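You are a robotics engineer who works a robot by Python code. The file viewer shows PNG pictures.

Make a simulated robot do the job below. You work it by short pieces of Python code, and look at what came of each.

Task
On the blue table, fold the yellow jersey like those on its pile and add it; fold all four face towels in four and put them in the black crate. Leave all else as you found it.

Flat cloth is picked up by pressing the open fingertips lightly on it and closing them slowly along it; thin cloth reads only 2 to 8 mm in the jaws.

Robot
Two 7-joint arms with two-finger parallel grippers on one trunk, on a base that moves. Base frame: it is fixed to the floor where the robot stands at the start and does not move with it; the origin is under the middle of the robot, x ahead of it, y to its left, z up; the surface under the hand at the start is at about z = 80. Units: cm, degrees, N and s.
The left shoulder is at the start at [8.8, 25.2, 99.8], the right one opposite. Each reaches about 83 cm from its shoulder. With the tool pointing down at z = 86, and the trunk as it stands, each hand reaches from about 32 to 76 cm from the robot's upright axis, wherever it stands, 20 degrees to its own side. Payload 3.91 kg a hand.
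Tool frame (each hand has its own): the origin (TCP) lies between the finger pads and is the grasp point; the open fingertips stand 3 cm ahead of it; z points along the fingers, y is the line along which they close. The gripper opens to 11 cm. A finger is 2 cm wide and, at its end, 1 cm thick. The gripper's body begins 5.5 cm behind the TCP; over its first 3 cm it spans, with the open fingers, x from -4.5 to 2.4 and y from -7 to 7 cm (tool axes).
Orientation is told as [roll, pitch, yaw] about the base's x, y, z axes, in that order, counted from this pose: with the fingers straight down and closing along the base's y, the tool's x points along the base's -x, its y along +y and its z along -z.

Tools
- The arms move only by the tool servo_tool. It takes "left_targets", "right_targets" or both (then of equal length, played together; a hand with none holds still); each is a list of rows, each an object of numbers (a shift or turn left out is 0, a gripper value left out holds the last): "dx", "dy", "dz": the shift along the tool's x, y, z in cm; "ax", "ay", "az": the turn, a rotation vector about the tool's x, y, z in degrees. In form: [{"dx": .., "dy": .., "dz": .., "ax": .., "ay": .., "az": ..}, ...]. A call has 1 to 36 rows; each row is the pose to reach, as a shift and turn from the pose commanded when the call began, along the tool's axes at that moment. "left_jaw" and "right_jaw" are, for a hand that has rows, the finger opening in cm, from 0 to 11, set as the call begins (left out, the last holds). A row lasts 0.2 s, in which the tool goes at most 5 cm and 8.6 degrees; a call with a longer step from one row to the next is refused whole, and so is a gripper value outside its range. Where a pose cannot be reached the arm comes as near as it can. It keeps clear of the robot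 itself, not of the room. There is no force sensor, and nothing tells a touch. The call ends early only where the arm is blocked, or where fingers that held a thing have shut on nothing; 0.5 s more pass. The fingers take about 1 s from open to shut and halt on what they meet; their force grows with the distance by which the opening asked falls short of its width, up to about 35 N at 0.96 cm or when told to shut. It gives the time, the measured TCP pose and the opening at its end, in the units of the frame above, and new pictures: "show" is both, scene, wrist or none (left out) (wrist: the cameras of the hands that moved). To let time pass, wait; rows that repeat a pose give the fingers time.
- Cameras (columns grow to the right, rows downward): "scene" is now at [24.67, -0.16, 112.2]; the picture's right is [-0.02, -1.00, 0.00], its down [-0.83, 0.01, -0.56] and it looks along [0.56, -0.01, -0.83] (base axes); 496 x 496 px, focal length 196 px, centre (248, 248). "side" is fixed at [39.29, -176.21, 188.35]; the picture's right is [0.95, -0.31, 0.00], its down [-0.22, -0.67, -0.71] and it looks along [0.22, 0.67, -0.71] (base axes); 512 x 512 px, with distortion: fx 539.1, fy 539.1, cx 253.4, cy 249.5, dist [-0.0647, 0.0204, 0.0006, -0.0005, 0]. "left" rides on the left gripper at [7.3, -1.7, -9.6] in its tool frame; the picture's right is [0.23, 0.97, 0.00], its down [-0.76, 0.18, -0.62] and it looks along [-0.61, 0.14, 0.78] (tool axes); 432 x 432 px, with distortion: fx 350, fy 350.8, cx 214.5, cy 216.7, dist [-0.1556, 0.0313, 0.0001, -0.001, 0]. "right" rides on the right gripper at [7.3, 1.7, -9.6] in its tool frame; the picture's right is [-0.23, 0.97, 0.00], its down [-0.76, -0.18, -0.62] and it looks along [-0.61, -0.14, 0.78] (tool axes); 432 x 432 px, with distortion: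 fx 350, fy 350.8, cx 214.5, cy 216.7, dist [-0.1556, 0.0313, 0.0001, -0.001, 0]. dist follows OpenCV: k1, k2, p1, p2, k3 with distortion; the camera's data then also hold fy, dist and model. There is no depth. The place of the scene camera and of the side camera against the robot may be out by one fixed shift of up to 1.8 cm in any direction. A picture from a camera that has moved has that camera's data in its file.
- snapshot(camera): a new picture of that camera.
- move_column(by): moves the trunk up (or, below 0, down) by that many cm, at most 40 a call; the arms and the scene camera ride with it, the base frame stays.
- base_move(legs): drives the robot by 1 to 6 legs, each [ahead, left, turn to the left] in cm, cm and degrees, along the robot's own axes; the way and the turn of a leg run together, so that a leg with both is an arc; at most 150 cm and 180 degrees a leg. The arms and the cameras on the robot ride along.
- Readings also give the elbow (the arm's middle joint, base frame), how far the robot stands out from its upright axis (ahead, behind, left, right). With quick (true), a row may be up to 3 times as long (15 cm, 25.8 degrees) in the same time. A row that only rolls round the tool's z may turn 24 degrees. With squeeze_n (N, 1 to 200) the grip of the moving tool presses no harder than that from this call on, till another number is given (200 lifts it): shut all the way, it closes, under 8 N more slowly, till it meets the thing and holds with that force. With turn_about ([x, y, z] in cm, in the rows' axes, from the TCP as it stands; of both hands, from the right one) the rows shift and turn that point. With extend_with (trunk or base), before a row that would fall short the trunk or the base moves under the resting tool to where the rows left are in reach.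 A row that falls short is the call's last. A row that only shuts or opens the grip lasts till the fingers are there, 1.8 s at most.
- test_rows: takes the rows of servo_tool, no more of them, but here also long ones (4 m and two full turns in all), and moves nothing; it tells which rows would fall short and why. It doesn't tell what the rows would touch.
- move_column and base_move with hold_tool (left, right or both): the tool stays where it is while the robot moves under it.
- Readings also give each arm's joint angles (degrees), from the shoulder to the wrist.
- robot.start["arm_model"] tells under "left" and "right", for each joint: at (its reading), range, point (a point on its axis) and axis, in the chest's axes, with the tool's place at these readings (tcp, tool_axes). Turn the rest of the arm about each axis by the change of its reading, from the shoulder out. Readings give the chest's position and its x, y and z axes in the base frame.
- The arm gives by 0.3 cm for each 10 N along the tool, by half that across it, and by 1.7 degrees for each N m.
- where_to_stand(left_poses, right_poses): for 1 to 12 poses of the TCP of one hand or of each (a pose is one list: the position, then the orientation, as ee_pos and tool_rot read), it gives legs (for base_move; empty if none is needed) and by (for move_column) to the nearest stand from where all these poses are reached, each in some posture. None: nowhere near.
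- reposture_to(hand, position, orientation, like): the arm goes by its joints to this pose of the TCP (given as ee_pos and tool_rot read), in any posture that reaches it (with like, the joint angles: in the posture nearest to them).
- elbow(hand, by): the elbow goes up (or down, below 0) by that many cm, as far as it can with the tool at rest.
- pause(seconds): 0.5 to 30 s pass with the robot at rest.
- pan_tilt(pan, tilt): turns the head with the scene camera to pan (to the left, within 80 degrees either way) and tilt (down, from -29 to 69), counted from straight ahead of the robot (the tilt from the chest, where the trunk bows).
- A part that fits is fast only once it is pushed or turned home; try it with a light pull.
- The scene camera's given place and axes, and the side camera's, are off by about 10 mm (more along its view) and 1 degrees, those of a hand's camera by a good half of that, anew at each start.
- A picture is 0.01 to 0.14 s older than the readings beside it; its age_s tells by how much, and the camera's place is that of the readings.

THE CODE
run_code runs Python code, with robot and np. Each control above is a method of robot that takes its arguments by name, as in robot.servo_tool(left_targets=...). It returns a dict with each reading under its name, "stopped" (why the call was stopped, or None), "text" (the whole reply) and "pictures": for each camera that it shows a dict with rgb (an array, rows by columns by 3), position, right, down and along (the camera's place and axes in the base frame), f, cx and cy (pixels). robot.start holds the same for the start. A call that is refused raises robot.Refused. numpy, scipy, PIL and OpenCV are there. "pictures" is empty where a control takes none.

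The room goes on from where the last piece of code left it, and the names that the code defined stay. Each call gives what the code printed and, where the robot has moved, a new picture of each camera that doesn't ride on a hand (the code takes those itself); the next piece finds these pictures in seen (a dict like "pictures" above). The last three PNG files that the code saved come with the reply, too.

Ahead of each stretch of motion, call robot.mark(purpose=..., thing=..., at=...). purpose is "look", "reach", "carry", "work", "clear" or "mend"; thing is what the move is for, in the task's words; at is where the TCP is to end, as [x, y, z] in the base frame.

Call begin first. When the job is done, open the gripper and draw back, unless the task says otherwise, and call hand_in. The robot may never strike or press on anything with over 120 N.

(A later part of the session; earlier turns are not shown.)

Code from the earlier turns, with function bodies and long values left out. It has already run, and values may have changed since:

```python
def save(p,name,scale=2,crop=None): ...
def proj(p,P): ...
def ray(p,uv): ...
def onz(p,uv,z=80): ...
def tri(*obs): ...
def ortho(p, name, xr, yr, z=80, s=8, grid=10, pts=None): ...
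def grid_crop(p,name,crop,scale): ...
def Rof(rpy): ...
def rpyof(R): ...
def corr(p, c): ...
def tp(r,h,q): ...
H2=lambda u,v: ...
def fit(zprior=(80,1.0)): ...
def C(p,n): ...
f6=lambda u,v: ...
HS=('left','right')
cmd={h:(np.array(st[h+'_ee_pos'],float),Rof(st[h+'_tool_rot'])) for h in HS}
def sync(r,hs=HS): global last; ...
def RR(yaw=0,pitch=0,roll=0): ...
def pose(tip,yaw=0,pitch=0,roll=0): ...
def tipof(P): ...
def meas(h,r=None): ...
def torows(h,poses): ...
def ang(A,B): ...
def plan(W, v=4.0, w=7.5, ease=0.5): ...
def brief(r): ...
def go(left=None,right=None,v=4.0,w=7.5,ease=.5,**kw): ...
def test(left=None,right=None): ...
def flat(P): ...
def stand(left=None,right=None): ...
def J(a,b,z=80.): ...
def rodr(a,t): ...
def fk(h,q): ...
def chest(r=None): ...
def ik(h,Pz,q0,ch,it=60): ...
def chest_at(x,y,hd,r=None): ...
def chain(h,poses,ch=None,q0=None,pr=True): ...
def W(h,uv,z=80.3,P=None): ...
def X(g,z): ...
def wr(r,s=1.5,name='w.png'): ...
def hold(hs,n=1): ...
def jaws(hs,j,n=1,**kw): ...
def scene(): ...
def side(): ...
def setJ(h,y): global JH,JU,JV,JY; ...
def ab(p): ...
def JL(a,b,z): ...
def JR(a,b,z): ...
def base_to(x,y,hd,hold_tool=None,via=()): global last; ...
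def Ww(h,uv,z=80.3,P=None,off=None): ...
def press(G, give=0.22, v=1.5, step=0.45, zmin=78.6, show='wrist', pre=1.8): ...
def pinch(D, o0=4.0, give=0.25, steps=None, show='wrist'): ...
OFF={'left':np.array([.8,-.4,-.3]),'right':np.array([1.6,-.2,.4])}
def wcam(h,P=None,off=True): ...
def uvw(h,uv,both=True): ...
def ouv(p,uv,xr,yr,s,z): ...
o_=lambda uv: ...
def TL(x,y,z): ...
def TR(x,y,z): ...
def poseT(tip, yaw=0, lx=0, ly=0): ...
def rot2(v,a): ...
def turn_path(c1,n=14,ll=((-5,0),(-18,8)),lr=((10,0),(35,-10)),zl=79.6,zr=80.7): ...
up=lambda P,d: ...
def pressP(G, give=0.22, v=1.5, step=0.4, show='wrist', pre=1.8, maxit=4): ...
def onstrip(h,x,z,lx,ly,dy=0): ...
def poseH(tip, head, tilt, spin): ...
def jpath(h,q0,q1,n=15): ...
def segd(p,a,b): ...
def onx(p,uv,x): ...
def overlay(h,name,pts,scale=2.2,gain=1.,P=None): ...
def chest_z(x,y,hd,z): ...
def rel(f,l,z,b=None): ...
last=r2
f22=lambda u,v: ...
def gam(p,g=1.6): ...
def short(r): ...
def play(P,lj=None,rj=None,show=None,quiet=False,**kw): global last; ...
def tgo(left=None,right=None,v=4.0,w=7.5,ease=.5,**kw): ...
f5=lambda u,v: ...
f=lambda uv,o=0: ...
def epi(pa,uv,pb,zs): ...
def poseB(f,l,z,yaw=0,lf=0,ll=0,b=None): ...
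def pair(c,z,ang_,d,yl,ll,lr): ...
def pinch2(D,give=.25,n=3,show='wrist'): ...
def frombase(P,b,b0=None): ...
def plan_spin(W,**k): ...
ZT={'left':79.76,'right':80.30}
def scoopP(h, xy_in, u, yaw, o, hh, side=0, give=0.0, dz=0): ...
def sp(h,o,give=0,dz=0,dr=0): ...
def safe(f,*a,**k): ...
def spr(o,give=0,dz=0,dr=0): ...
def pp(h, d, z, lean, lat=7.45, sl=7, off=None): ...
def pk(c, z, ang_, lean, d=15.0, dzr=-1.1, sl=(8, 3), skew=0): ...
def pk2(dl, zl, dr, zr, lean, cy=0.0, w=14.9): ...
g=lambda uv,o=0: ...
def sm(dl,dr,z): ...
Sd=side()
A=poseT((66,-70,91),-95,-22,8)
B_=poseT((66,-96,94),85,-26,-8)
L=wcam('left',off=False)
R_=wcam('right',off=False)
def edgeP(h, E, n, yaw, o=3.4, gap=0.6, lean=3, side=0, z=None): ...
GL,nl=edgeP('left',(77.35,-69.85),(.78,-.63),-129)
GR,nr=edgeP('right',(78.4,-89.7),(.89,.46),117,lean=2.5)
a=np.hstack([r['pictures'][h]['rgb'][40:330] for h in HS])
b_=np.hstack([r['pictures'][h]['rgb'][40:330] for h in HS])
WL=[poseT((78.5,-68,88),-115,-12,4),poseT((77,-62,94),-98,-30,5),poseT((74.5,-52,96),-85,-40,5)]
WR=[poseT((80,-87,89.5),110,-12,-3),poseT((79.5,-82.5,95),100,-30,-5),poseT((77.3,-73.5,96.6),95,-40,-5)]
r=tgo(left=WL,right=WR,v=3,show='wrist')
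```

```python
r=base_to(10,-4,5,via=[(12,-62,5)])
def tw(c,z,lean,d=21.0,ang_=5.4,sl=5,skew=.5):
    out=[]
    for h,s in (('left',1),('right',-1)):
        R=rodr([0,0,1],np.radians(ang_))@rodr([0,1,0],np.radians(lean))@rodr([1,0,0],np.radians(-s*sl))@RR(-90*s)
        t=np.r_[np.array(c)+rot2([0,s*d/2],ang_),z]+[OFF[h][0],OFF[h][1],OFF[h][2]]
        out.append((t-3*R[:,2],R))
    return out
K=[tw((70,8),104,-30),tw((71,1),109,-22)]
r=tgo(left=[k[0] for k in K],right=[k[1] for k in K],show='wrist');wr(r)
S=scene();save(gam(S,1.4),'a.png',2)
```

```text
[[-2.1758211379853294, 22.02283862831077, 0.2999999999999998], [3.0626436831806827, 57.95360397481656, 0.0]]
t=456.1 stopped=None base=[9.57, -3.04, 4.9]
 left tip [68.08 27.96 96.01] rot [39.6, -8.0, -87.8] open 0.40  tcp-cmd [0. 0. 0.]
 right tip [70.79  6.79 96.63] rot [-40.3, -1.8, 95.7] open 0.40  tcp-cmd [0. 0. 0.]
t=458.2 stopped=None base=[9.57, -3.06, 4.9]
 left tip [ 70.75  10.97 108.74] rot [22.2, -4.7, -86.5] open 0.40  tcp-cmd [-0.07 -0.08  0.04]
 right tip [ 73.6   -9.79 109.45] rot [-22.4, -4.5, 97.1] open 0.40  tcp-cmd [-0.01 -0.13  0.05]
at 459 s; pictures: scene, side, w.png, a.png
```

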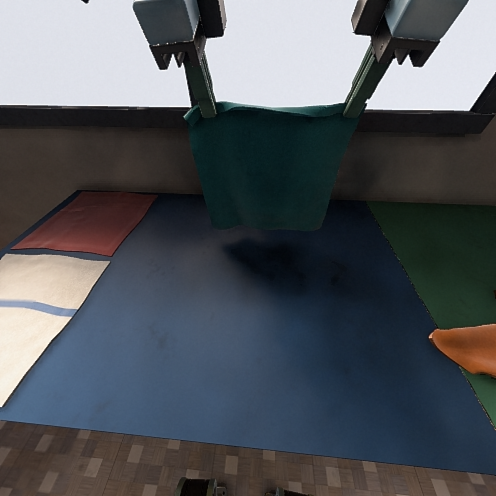

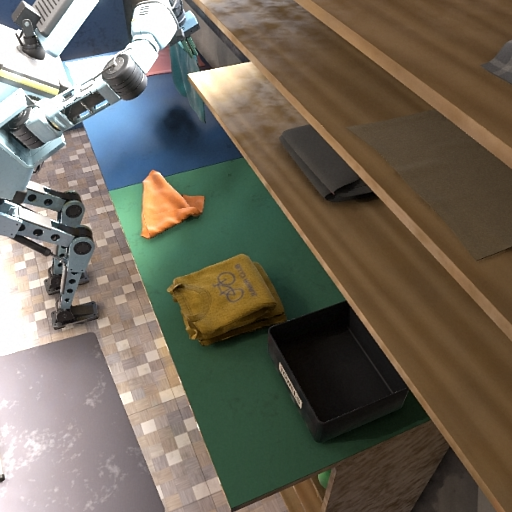

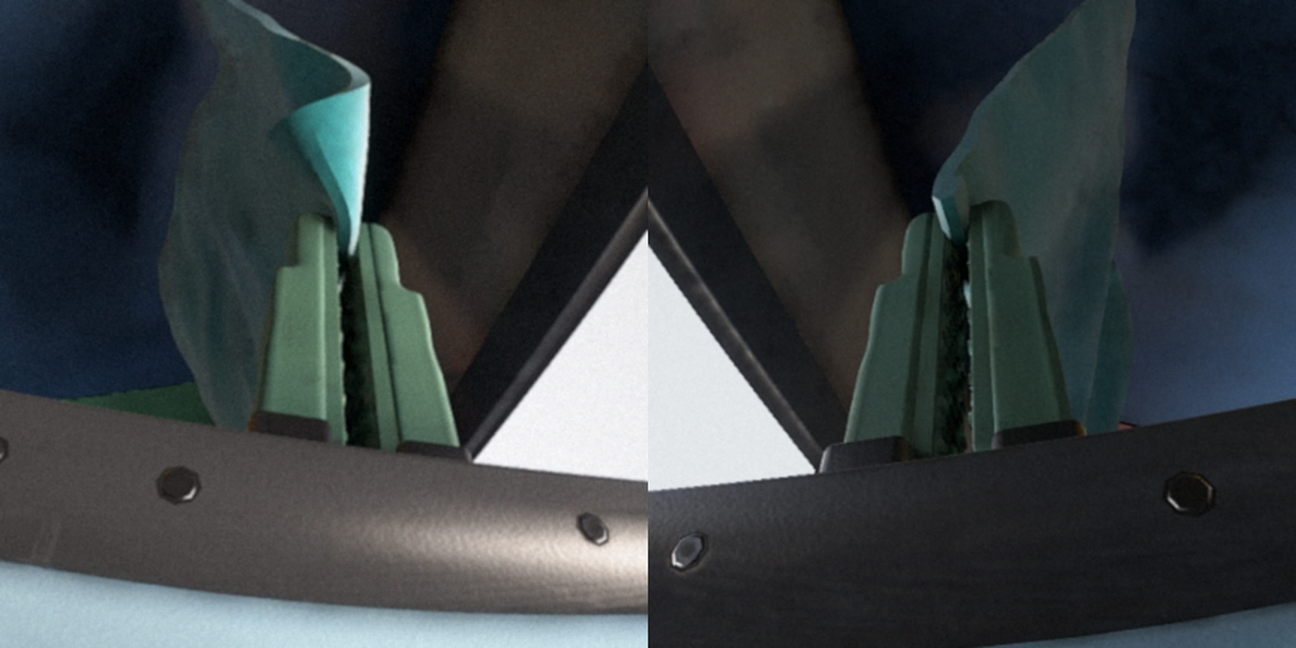

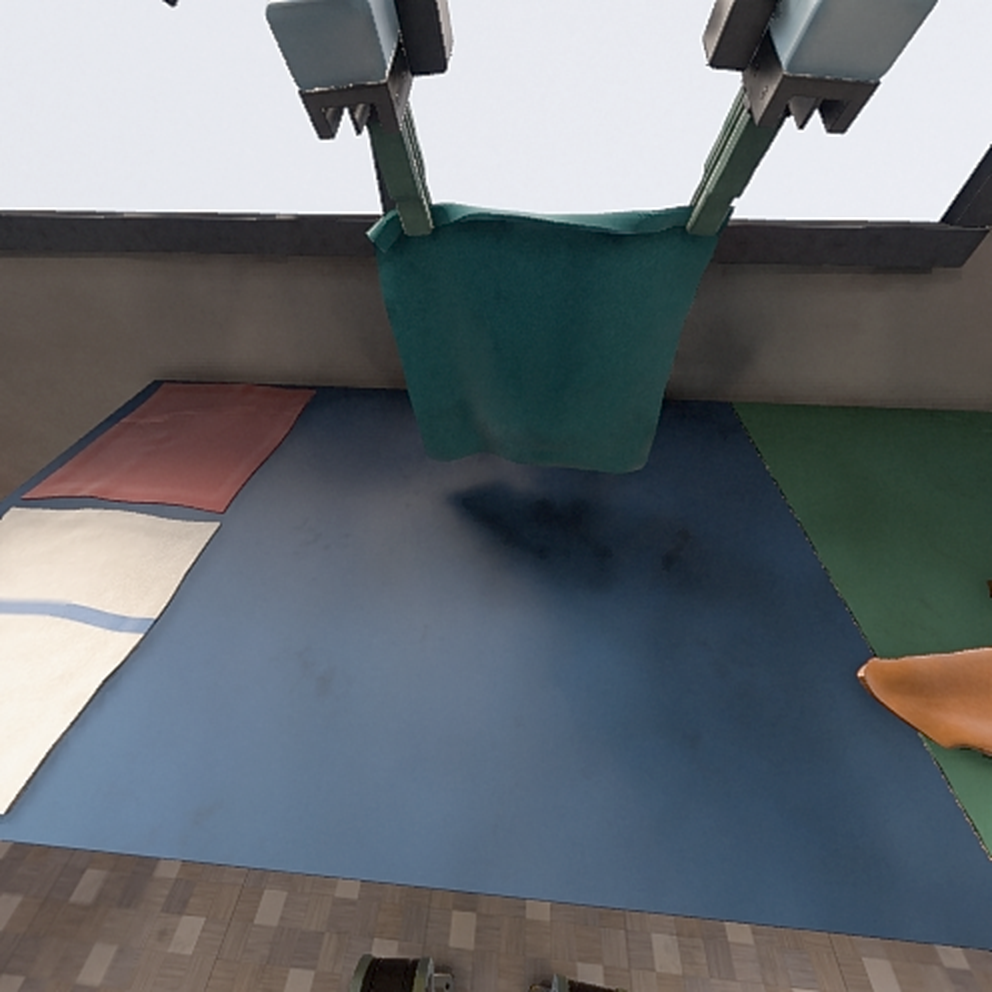

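```python
robot.mark(purpose="work",thing="teal face towel",at=[50,9,92])
K=[tw((71,1),105.5,-20),tw((66.5,.6),100,-18),tw((57,-.3),93,-14),tw((49.5,-1),87.5,-6)]
r=tgo(left=[k[0] for k in K],right=[k[1] for k in K],v=3,show='wrist');wr(r)
S=scene();ortho(dict(S,rgb=gam(S,1.5)),'o.png',(40,85),(-22,22),z=80.3,s=18,grid=5)
```

```text
t=462.5 stopped=None base=[9.57, -3.06, 4.9]
 left tip [49.23  8.96 87.21] rot [5.9, -4.9, -85.2] open 0.40  tcp-cmd [-0.08 -0.09  0.01]
 right tip [ 52.05 -11.7   87.88] rot [-6.1, -5.2, 95.7] open 0.40  tcp-cmd [-0.04 -0.06 -0.02]
at 463 s; pictures: scene, side, w.png, o.png
```

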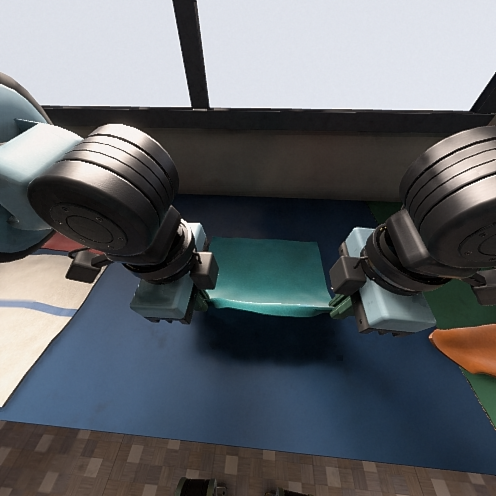

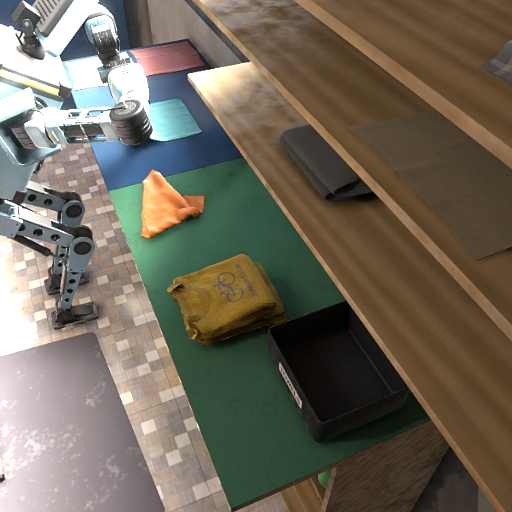

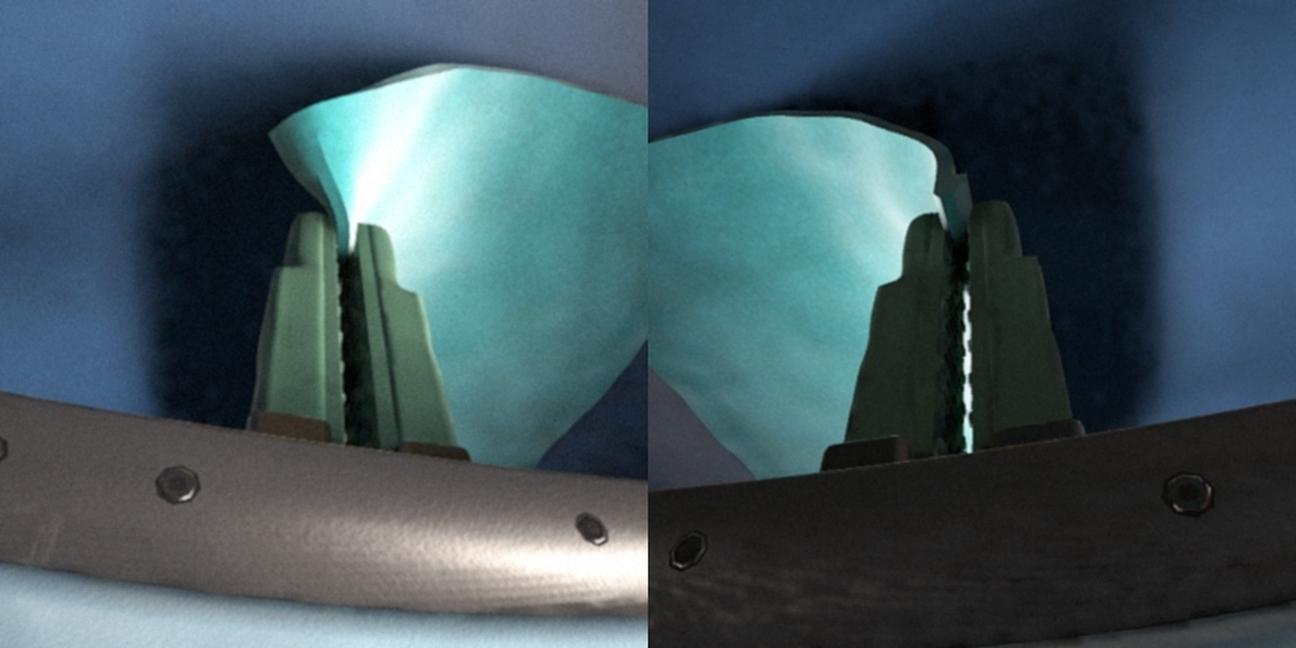

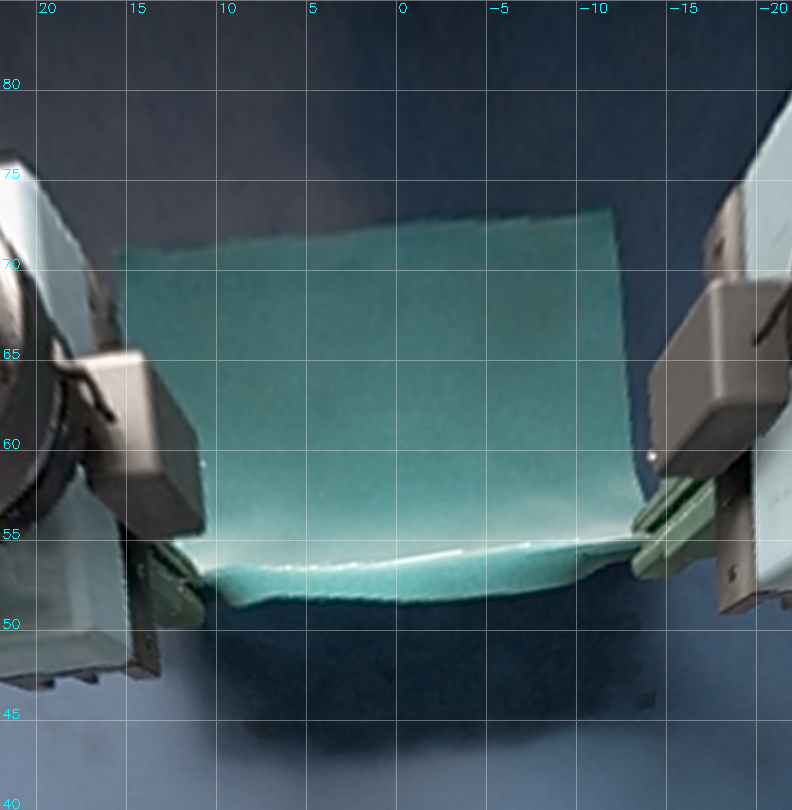

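```python
robot.mark(purpose="work",thing="teal face towel",at=[71,11,86])
A_=4.8
def twp(x,z,lean): return tw((x,.65+(x-70.15)*.084),z,lean,ang_=A_)
K=[twp(55,89.3,6),twp(62,89.2,18),twp(66.8,86.2,30),twp(69,83.6,38)]
r=tgo(left=[k[0] for k in K],right=[k[1] for k in K],v=2.5,show='wrist');wr(r)
S=scene();ortho(dict(S,rgb=gam(S,1.5)),'o.png',(50,85),(-22,22),z=80.5,s=18,grid=5)
Sd=side();ortho(Sd,'c.png',(50,85),(-22,22),z=80.5,s=18,grid=5)
```

```text
left hand would fall short: row 9, 10 (row 9: joint 6 at its end (1 is at the shoulder); short by 1.1 cm and 2.0 degrees; no clear posture reaches the last pose from here; it does with the base 10.0 cm ahead and 0.0 to the left; it does with the tool turned by [4.0, -30.0, 2.0] degrees about the base axes; with extend_with the robot looks for a place from which the rows are in reach)
right hand would fall short: row 9, 10 (row 9: joint 6 at its end (1 is at the shoulder); short by 1.1 cm and 2.0 degrees; no clear posture reaches the last pose from here; it does with the base 10.0 cm ahead and 0.0 to the left; it does with the tool turned by [1.0, -30.0, -2.0] degrees about the base axes; with extend_with the robot looks for a place from which the rows are in reach)
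Traceback (most recent call last):
  File "code180", line 6, in <module>
    r=tgo(left=[k[0] for k in K],right=[k[1] for k in K],v=2.5,show='wrist');wr(r)
  File "code84", line 21, in tgo
    if 'short' in t: print(t);raise RuntimeError('not in reach')
                              ^^^^^^^^^^^^^^^^^^^^^^^^^^^^^^^^^^
RuntimeError: not in reach
at 463 s; pictures: scene, side
```

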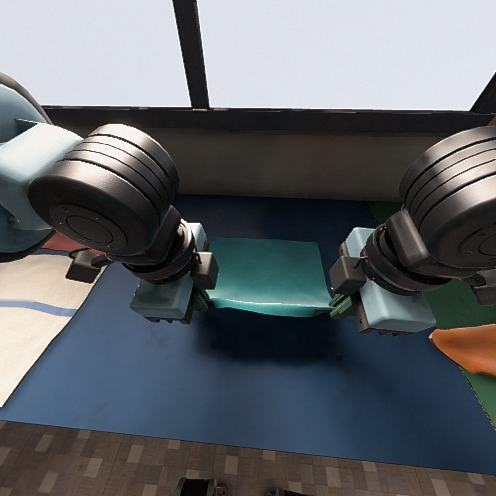

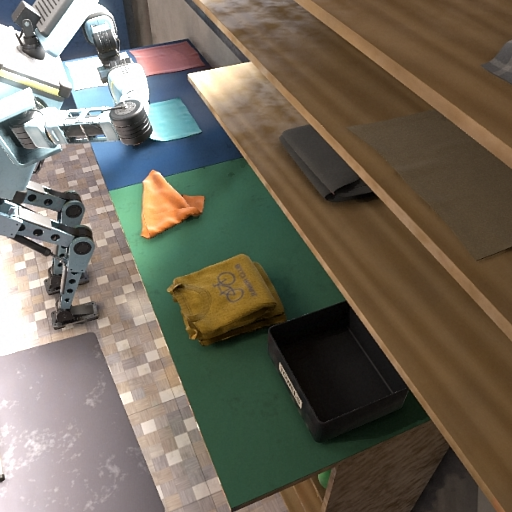

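```python
b=last['robot x, y, heading'];q=rel(6,0,0)
r=base_to(q[0],q[1],b[2])
K=[twp(62,88.8,14),twp(66.8,86.0,25),twp(69,83.6,32)]
chain('left',[k[0] for k in K])
r=tgo(left=[k[0] for k in K],right=[k[1] for k in K],v=2.5,show='wrist');wr(r)
S=scene();ortho(dict(S,rgb=gam(S,1.5)),'o.png',(50,85),(-22,22),z=80.5,s=18,grid=5)
Sd=side();ortho(Sd,'c.png',(50,85),(-22,22),z=80.5,s=18,grid=5)
```

```text
[[5.999999999999999, -3.0995582319623224e-17, 0.0]]
t=463.9 stopped=None base=[15.52, -2.99, 4.8]
 left tip [55.25  9.47 87.17] rot [5.8, -5.0, -85.2] open 0.40  tcp-cmd [0. 0. 0.]
 right tip [ 58.06 -11.17  87.9 ] rot [-6.0, -5.1, 95.8] open 0.40  tcp-cmd [0. 0. 0.]
left [62. 10. 88.] q [139.  27. -98.  96. 118. -88. -23.] err 0.0 elbow [ 50.  38. 110.] wrist [ 67.  12. 110.]
left [67. 10. 86.] q [ 133.   19. -100.   72.  123.  -97.  -36.] err 0.0 elbow [ 53.  34. 107.] wrist [ 76.  13. 106.]
left [69. 11. 83.] q [ 132.   11. -109.   55.  131. -101.  -47.] err 0.0 elbow [ 54.  29. 106.] wrist [ 80.  13. 102.]
t=465.9 stopped=None base=[15.55, -2.99, 4.8]
 left tip [68.9  10.63 83.34] rot [-31.9, -4.4, -82.6] open 0.39  tcp-cmd [-0.03  0.02  0.05]
 right tip [ 71.37 -10.08  84.04] rot [31.8, -4.3, 92.0] open 0.40  tcp-cmd [-0.12  0.02  0.05]
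at 466 s; pictures: scene, side, w.png, o.png, c.png
```

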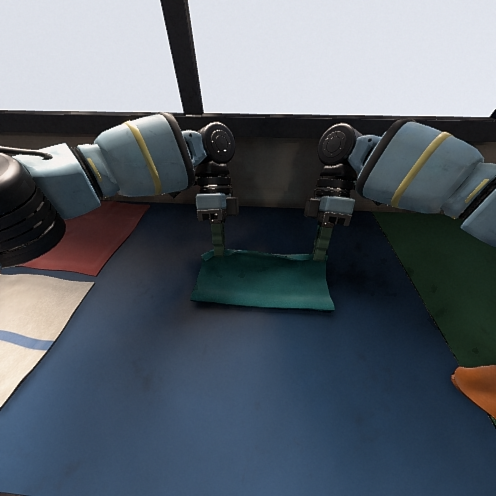

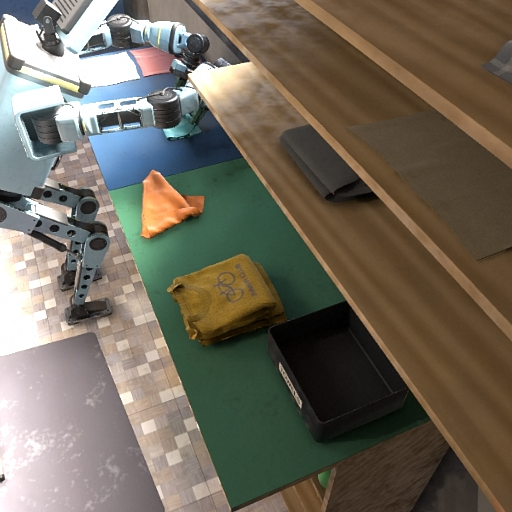

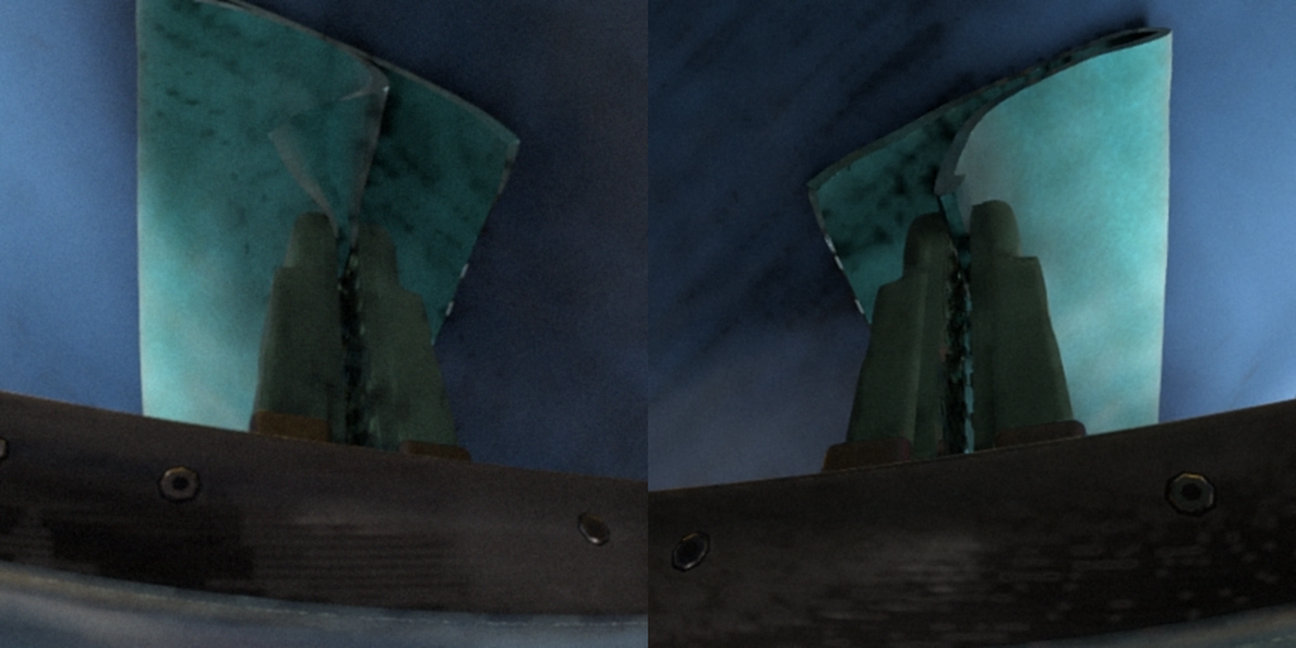

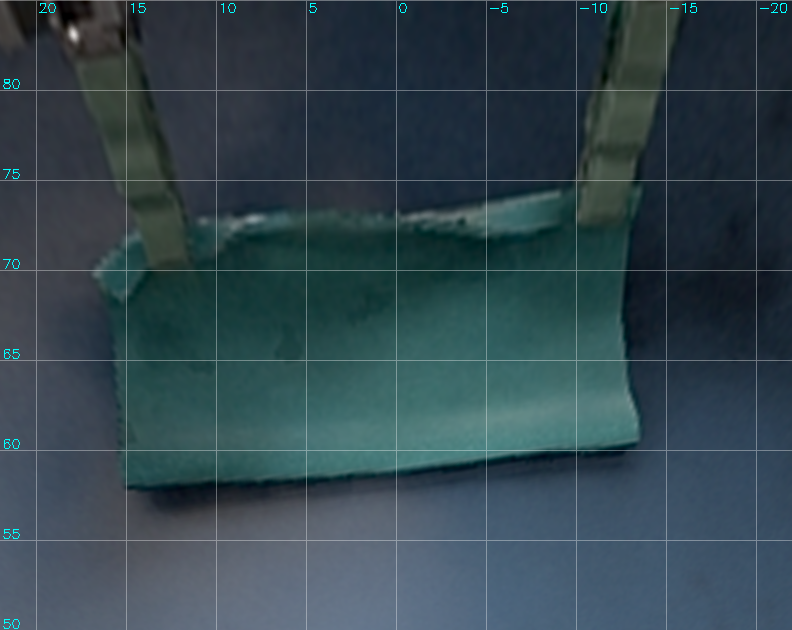

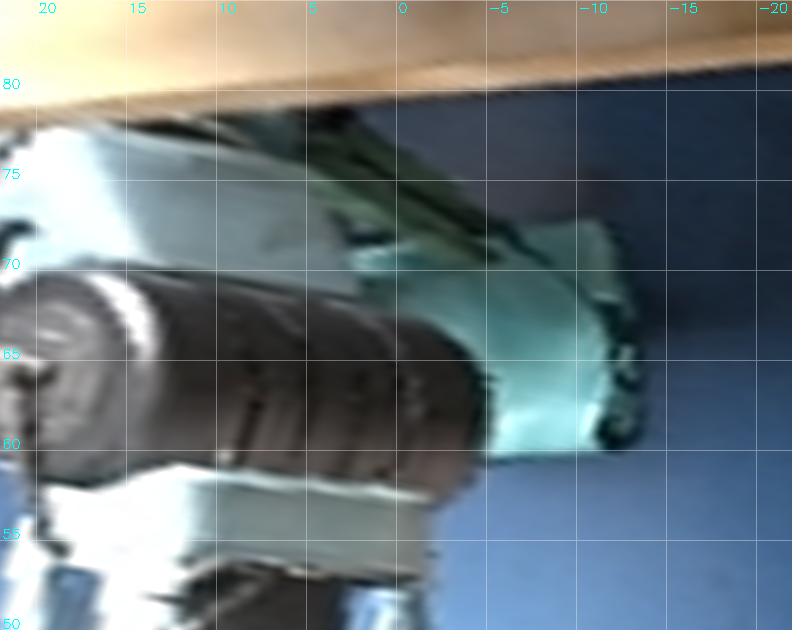

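```python
K=twp(69.9,82.2,32)
r=tgo(left=K[0],right=K[1],v=1.5,quiet=True)
robot.mark(purpose="clear",thing="teal face towel",at=[66,26,93])
jaws(HS,2.2,quiet=True)
K=[twp(72.5,82.6,27),twp(74,85,15)]
WL=[k[0] for k in K]+[poseT((66,24,92),-50,0,10)];WR=[k[1] for k in K]+[poseT((68,-24,93),60,0,-10)]
r=tgo(left=WL,right=WR,v=3)
S=scene();ortho(dict(S,rgb=gam(S,1.5)),'o.png',(50,85),(-22,22),z=80.7,s=18,grid=5)
grid_crop(dict(rgb=gam(S,1.6)),'a.png',(180,235,350,325),6)
```

```text
t=470.9 stopped=None base=[15.55, -2.99, 4.8]
 left tip [65.94 23.99 92.08] rot [-6.4, -7.8, -49.4] open 2.19  tcp-cmd [-0.07 -0.01  0.08]
 right tip [ 67.94 -23.97  93.03] rot [5.2, -8.8, 59.4] open 2.21  tcp-cmd [-0.06  0.02  0.03]
at 471 s; pictures: scene, side, o.png, a.png
```

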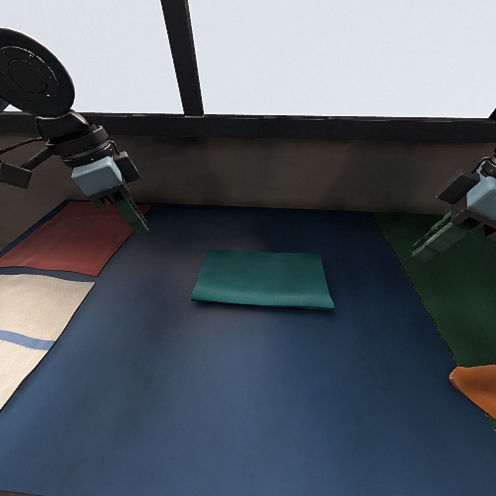

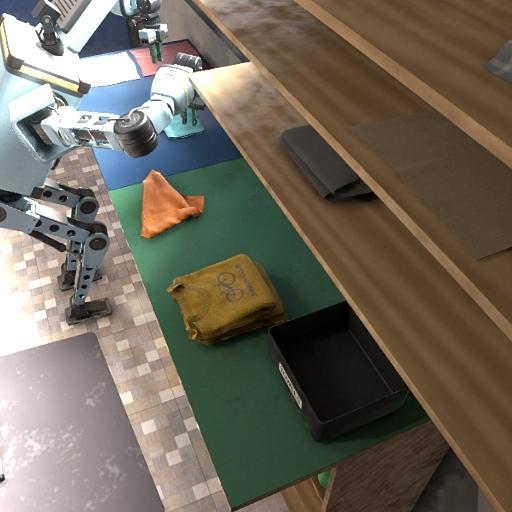

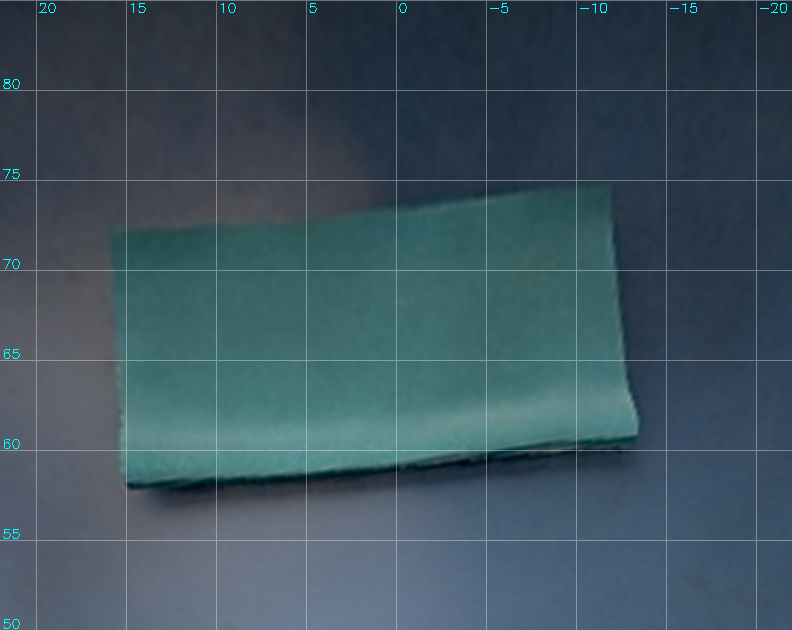

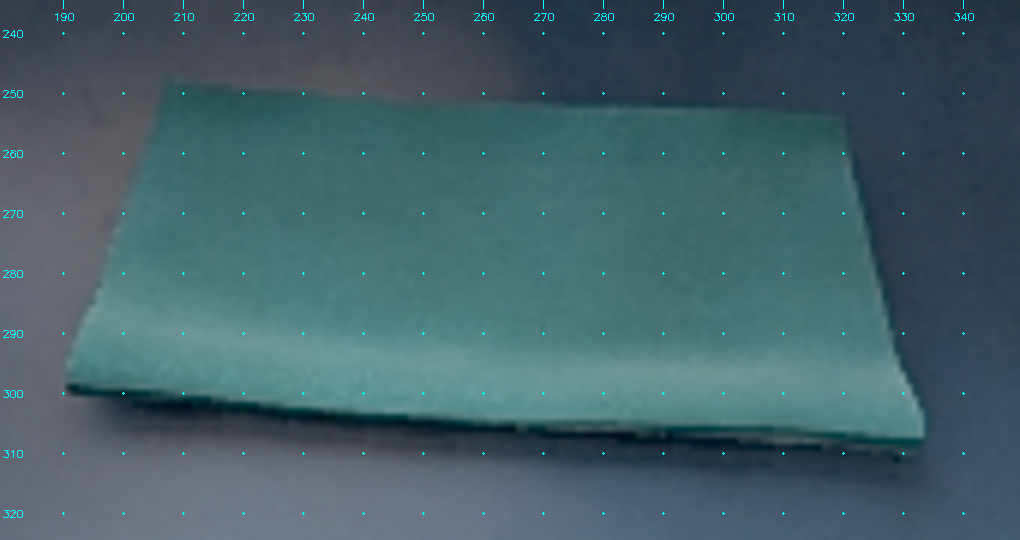

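```python
def scP(h,I,n,yaw,o,hh,side=0,give=0.,dz=0,mx=.33):
    # I: inner finger place, n inward normal
    u=-np.array(n,float)/np.linalg.norm(n);ph=np.arcsin(min(mx,hh/(o+1)));w=np.array([-u[1],u[0]])
    zc=max((o/2+1)*np.sin(ph),hh-o/2*np.sin(ph))
    c=np.r_[np.array(I[:2])+u*o/2*np.cos(ph),ZT[h]+abs(np.sin(np.radians(side)))+zc-give+dz]
    return poseT(c,yaw,*(np.degrees(ph)*u+side*w))
def sc_setup(h,E,n,yaw,hh,bite=2.8,gap=1.0,side=0,mx=.33,told=False):
    n=np.array(n,float);n/=np.linalg.norm(n);E=np.array(E[:2],float)+(0 if told else OFF[h][:2])
    return dict(h=h,I=E+bite*n,n=n,yaw=yaw,hh=hh,o=bite+gap,side=side,mx=mx)
def scp(s,o=None,give=0,dz=0,dr=0): return scP(s['h'],s['I']-dr*s['n'],s['n'],s['yaw'],s['o'] if o is None else o,s['hh'],s['side'],give,dz,s['mx'])
def J(SS,f): return {('lj' if s['h']=='left' else 'rj'):float(f(s)) for s in SS}
def sc_down(SS,via=None,give=.4,v=4):
    W={s['h']:((via or {}).get(s['h'],[]))+[scp(s,dz=4),scp(s,dz=1.5)] for s in SS}
    tgo(**W,v=v,quiet=True,**J(SS,lambda s:s['o']))
    r=play(plan({s['h']:[scp(s,give=give)] for s in SS},v=1.2),show='wrist')
    return r
def sc_close(SS,give=.4,n=3,th=None):
    for s in SS: s['dz']=0
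    for k in range(1,n+1):
        P={};j={}
        for s in SS:
            t=s.get('th',s['hh']);o=s['o']+(t-s['o'])*k/n
            P[s['h']]=[scp(s,o=o,give=give,dr=.1*(s['o']-o))];j['lj' if s['h']=='left' else 'rj']=float(o) if k<n else 0.
        r=safe(play,P,quiet=True,show='wrist' if k==n else None,**j)
    print(brief(r));return r
def wimg(r,hs=HS): return np.hstack([r['pictures'][h]['rgb'][30:330] for h in hs if h in r['pictures']])
robot.mark(purpose="reach",thing="teal face towel",at=[69.7,-11.8,83.5])
s=sc_setup('right',(68.1,-12.4),rot2([0,1],5.5),5.5,.72)
r=sc_down([s]);a=wimg(r)
save(gam(a,1.5),'w.png',2)
```

```text
t=473.8 stopped=None base=[15.55, -2.99, 4.8]
 left tip [65.84 23.94 92.05] rot [-6.4, -7.7, -49.5] open 2.19  tcp-cmd [-0.17 -0.06  0.05]
 right tip [ 69.64 -11.72  80.82] rot [8.7, -0.5, 5.6] open 3.79  tcp-cmd [ 0.01 -0.04  0.41]
at 474 s; pictures: scene, side, w.png
```

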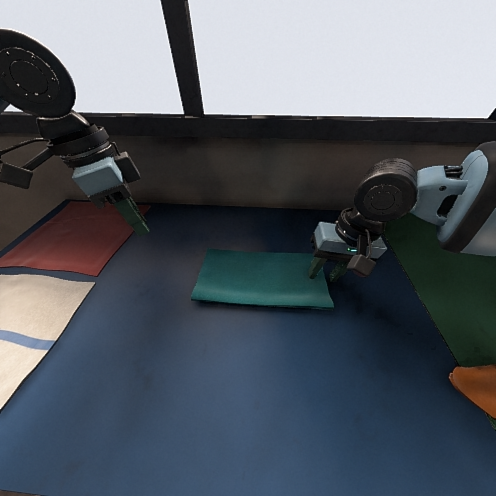

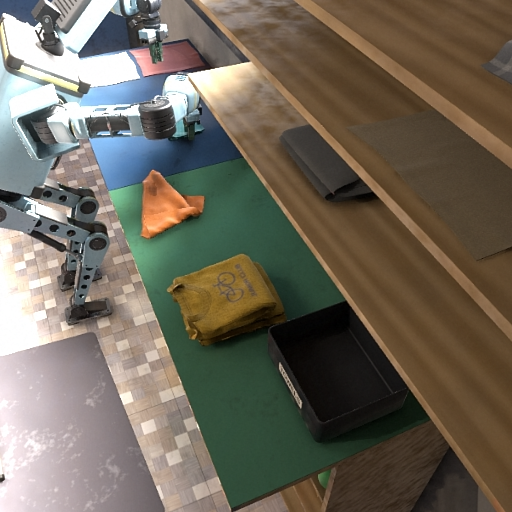

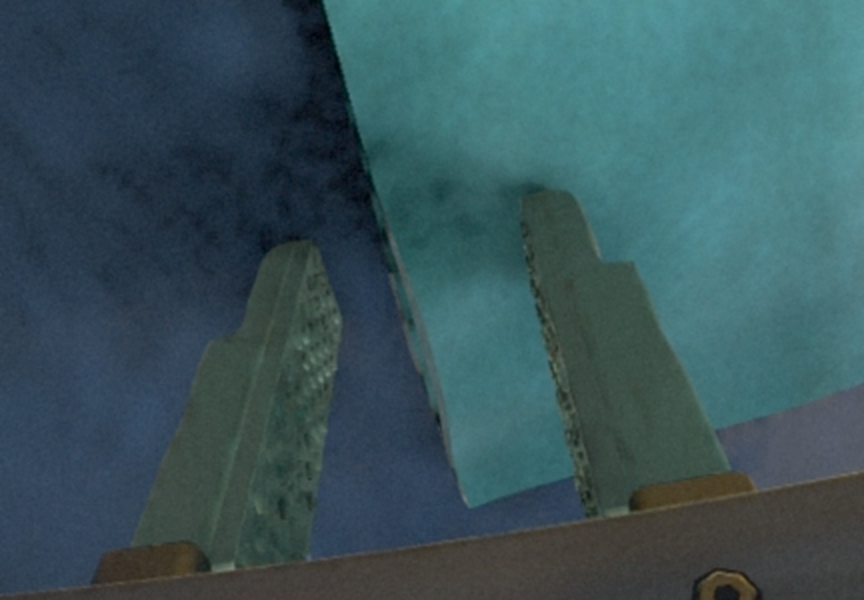

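```python
r=sc_close([s]);a=wimg(r)
robot.mark(purpose="work",thing="teal face towel",at=[67.5,13,85])
t0=tipof(cmd['right']);n=s['n']
r=go(right=poseT(X(t0[:2]+1.0*n,85),5.5,0,-8),v=2.5,show='wrist')
save(gam(np.hstack([a,wimg(r)]),1.5),'w.png',1.5)
S=scene();grid_crop(dict(rgb=gam(S,1.6)),'a.png',(180,215,370,325),5)
```

```text
t=476.0 stopped=None base=[15.55, -2.99, 4.8]
 left tip [65.89 23.96 92.03] rot [-6.4, -7.7, -49.5] open 2.19  tcp-cmd [-0.12 -0.04  0.03]
 right tip [ 69.52 -10.5   80.92] rot [19.1, -0.2, 5.2] open 0.79  tcp-cmd [ 0.01 -0.04  0.34]
t=477.0 stopped=None base=[15.55, -3.0, 4.8]
 left tip [65.94 23.91 92.02] rot [-6.4, -7.7, -49.5] open 2.19  tcp-cmd [-0.07 -0.09  0.02]
 right tip [69.35 -9.48 85.04] rot [8.0, -1.1, 5.2] open 0.46  tcp-cmd [-0.07 -0.02  0.04]
at 477 s; pictures: scene, side, w.png, a.png
```

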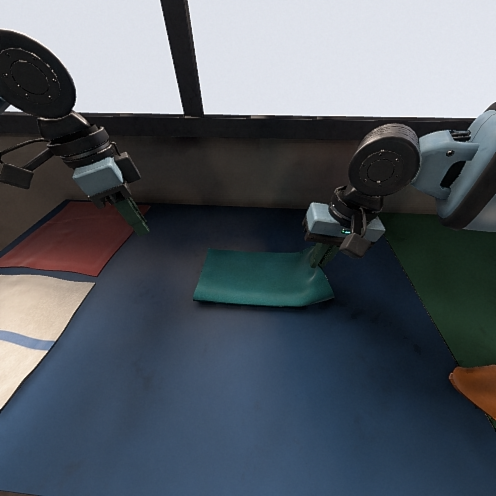

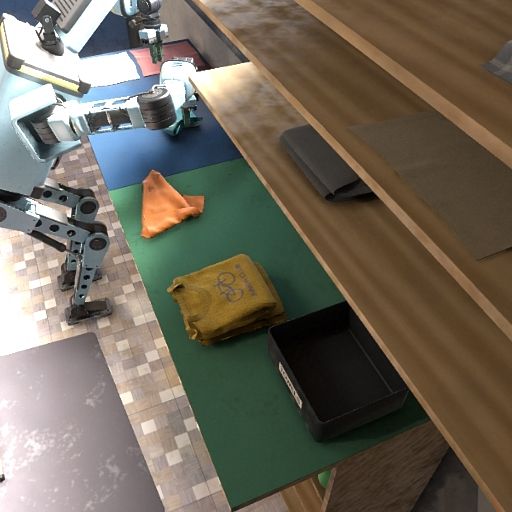

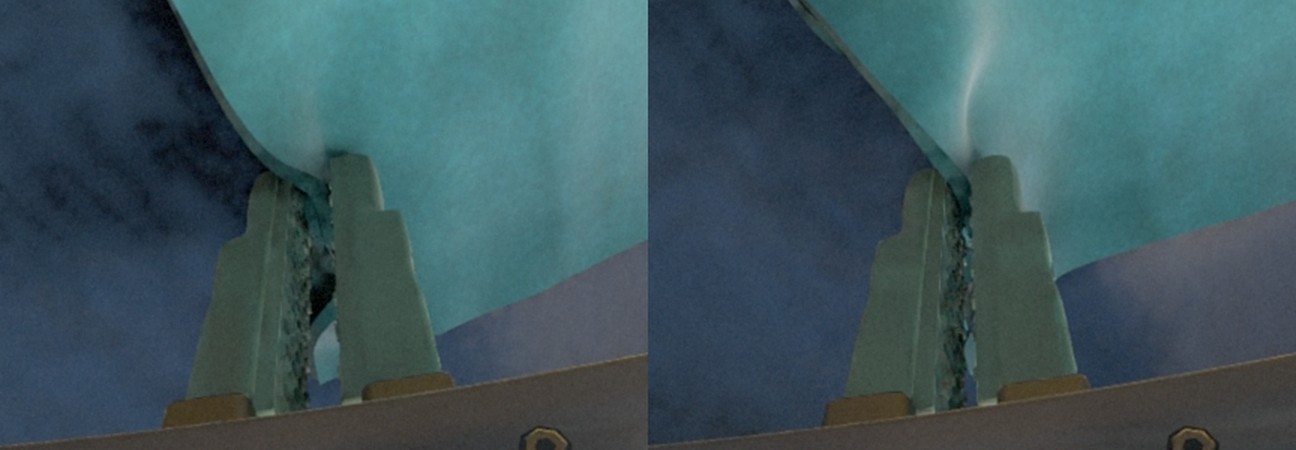

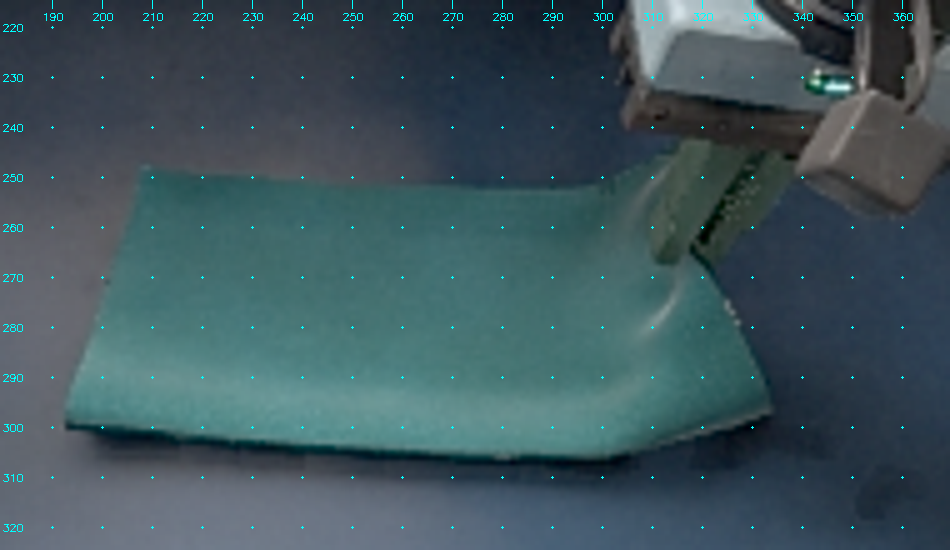

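```python
Sd=side();ims=[robot.snapshot(camera='side')['pictures']['side']['rgb'].astype(float) for _ in range(5)]
grid_crop(dict(rgb=gam(np.mean(ims,0),1.3)),'c.png',(150,95,220,150),13)
ims=[robot.snapshot(camera='right')['pictures']['right']['rgb'].astype(float) for _ in range(4)]
save(gam(np.mean(ims,0),1.7),'w.png',4,crop=(90,0,320,300))
save(gam(robot.snapshot(camera='left')['pictures']['left'],1.5),'b.png',1.5)
```

```text
at 477 s; pictures: c.png, w.png, b.png
```

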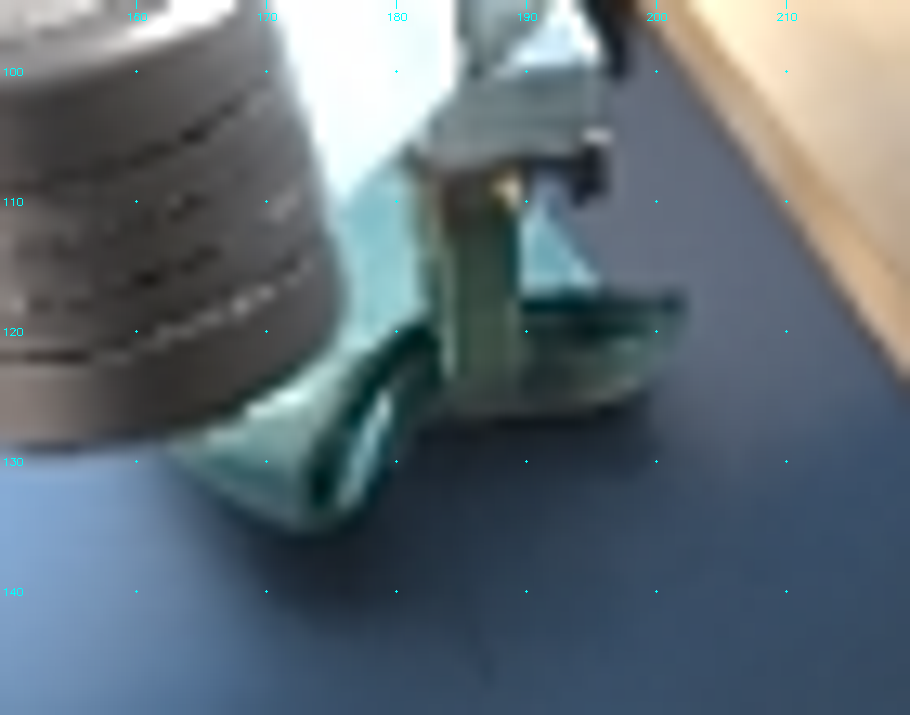

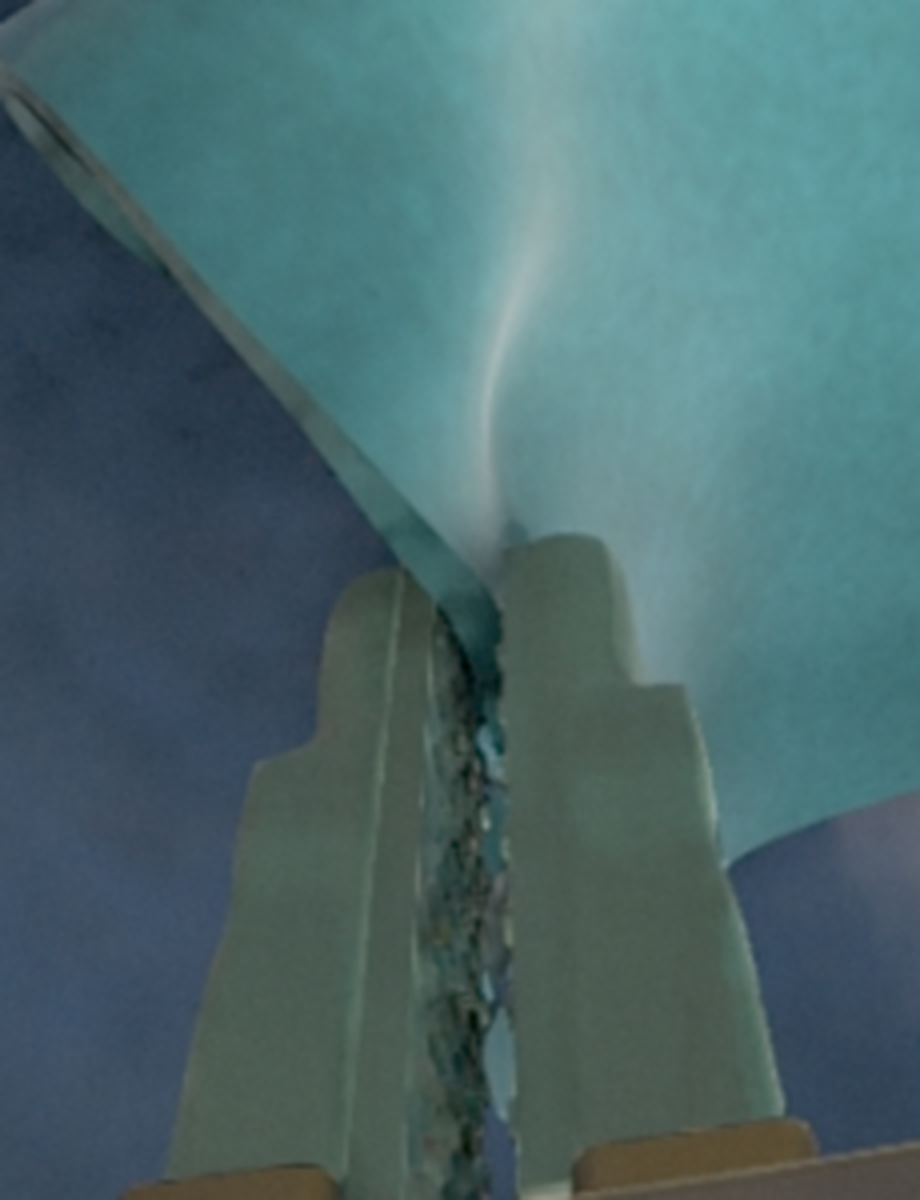

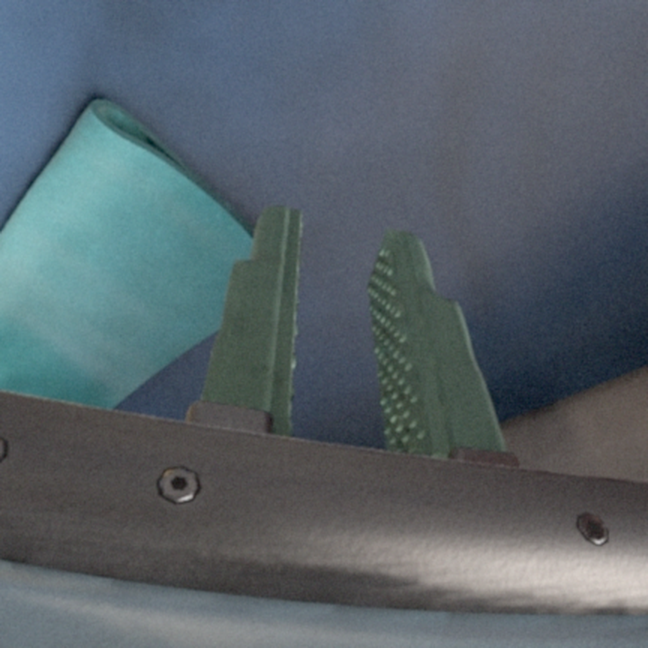

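```python
print(brief(last))
p=scene();sd=side()
save(p,'s.png',2)
save(sd,'sd.png',4,crop=(180,60,400,260))
rr=robot.snapshot(camera='right');save(gam(rr['pictures']['right'],1.3),'w.png',2)
```

```text
t=477.0 stopped=None base=[15.55, -3.0, 4.8]
 left tip [65.94 23.91 92.02] rot [-6.4, -7.7, -49.5] open 2.19  tcp-cmd [-0.07 -0.09  0.02]
 right tip [69.35 -9.48 85.04] rot [8.0, -1.1, 5.2] open 0.46  tcp-cmd [-0.07 -0.02  0.04]
at 477 s; pictures: s.png, sd.png, w.png
```

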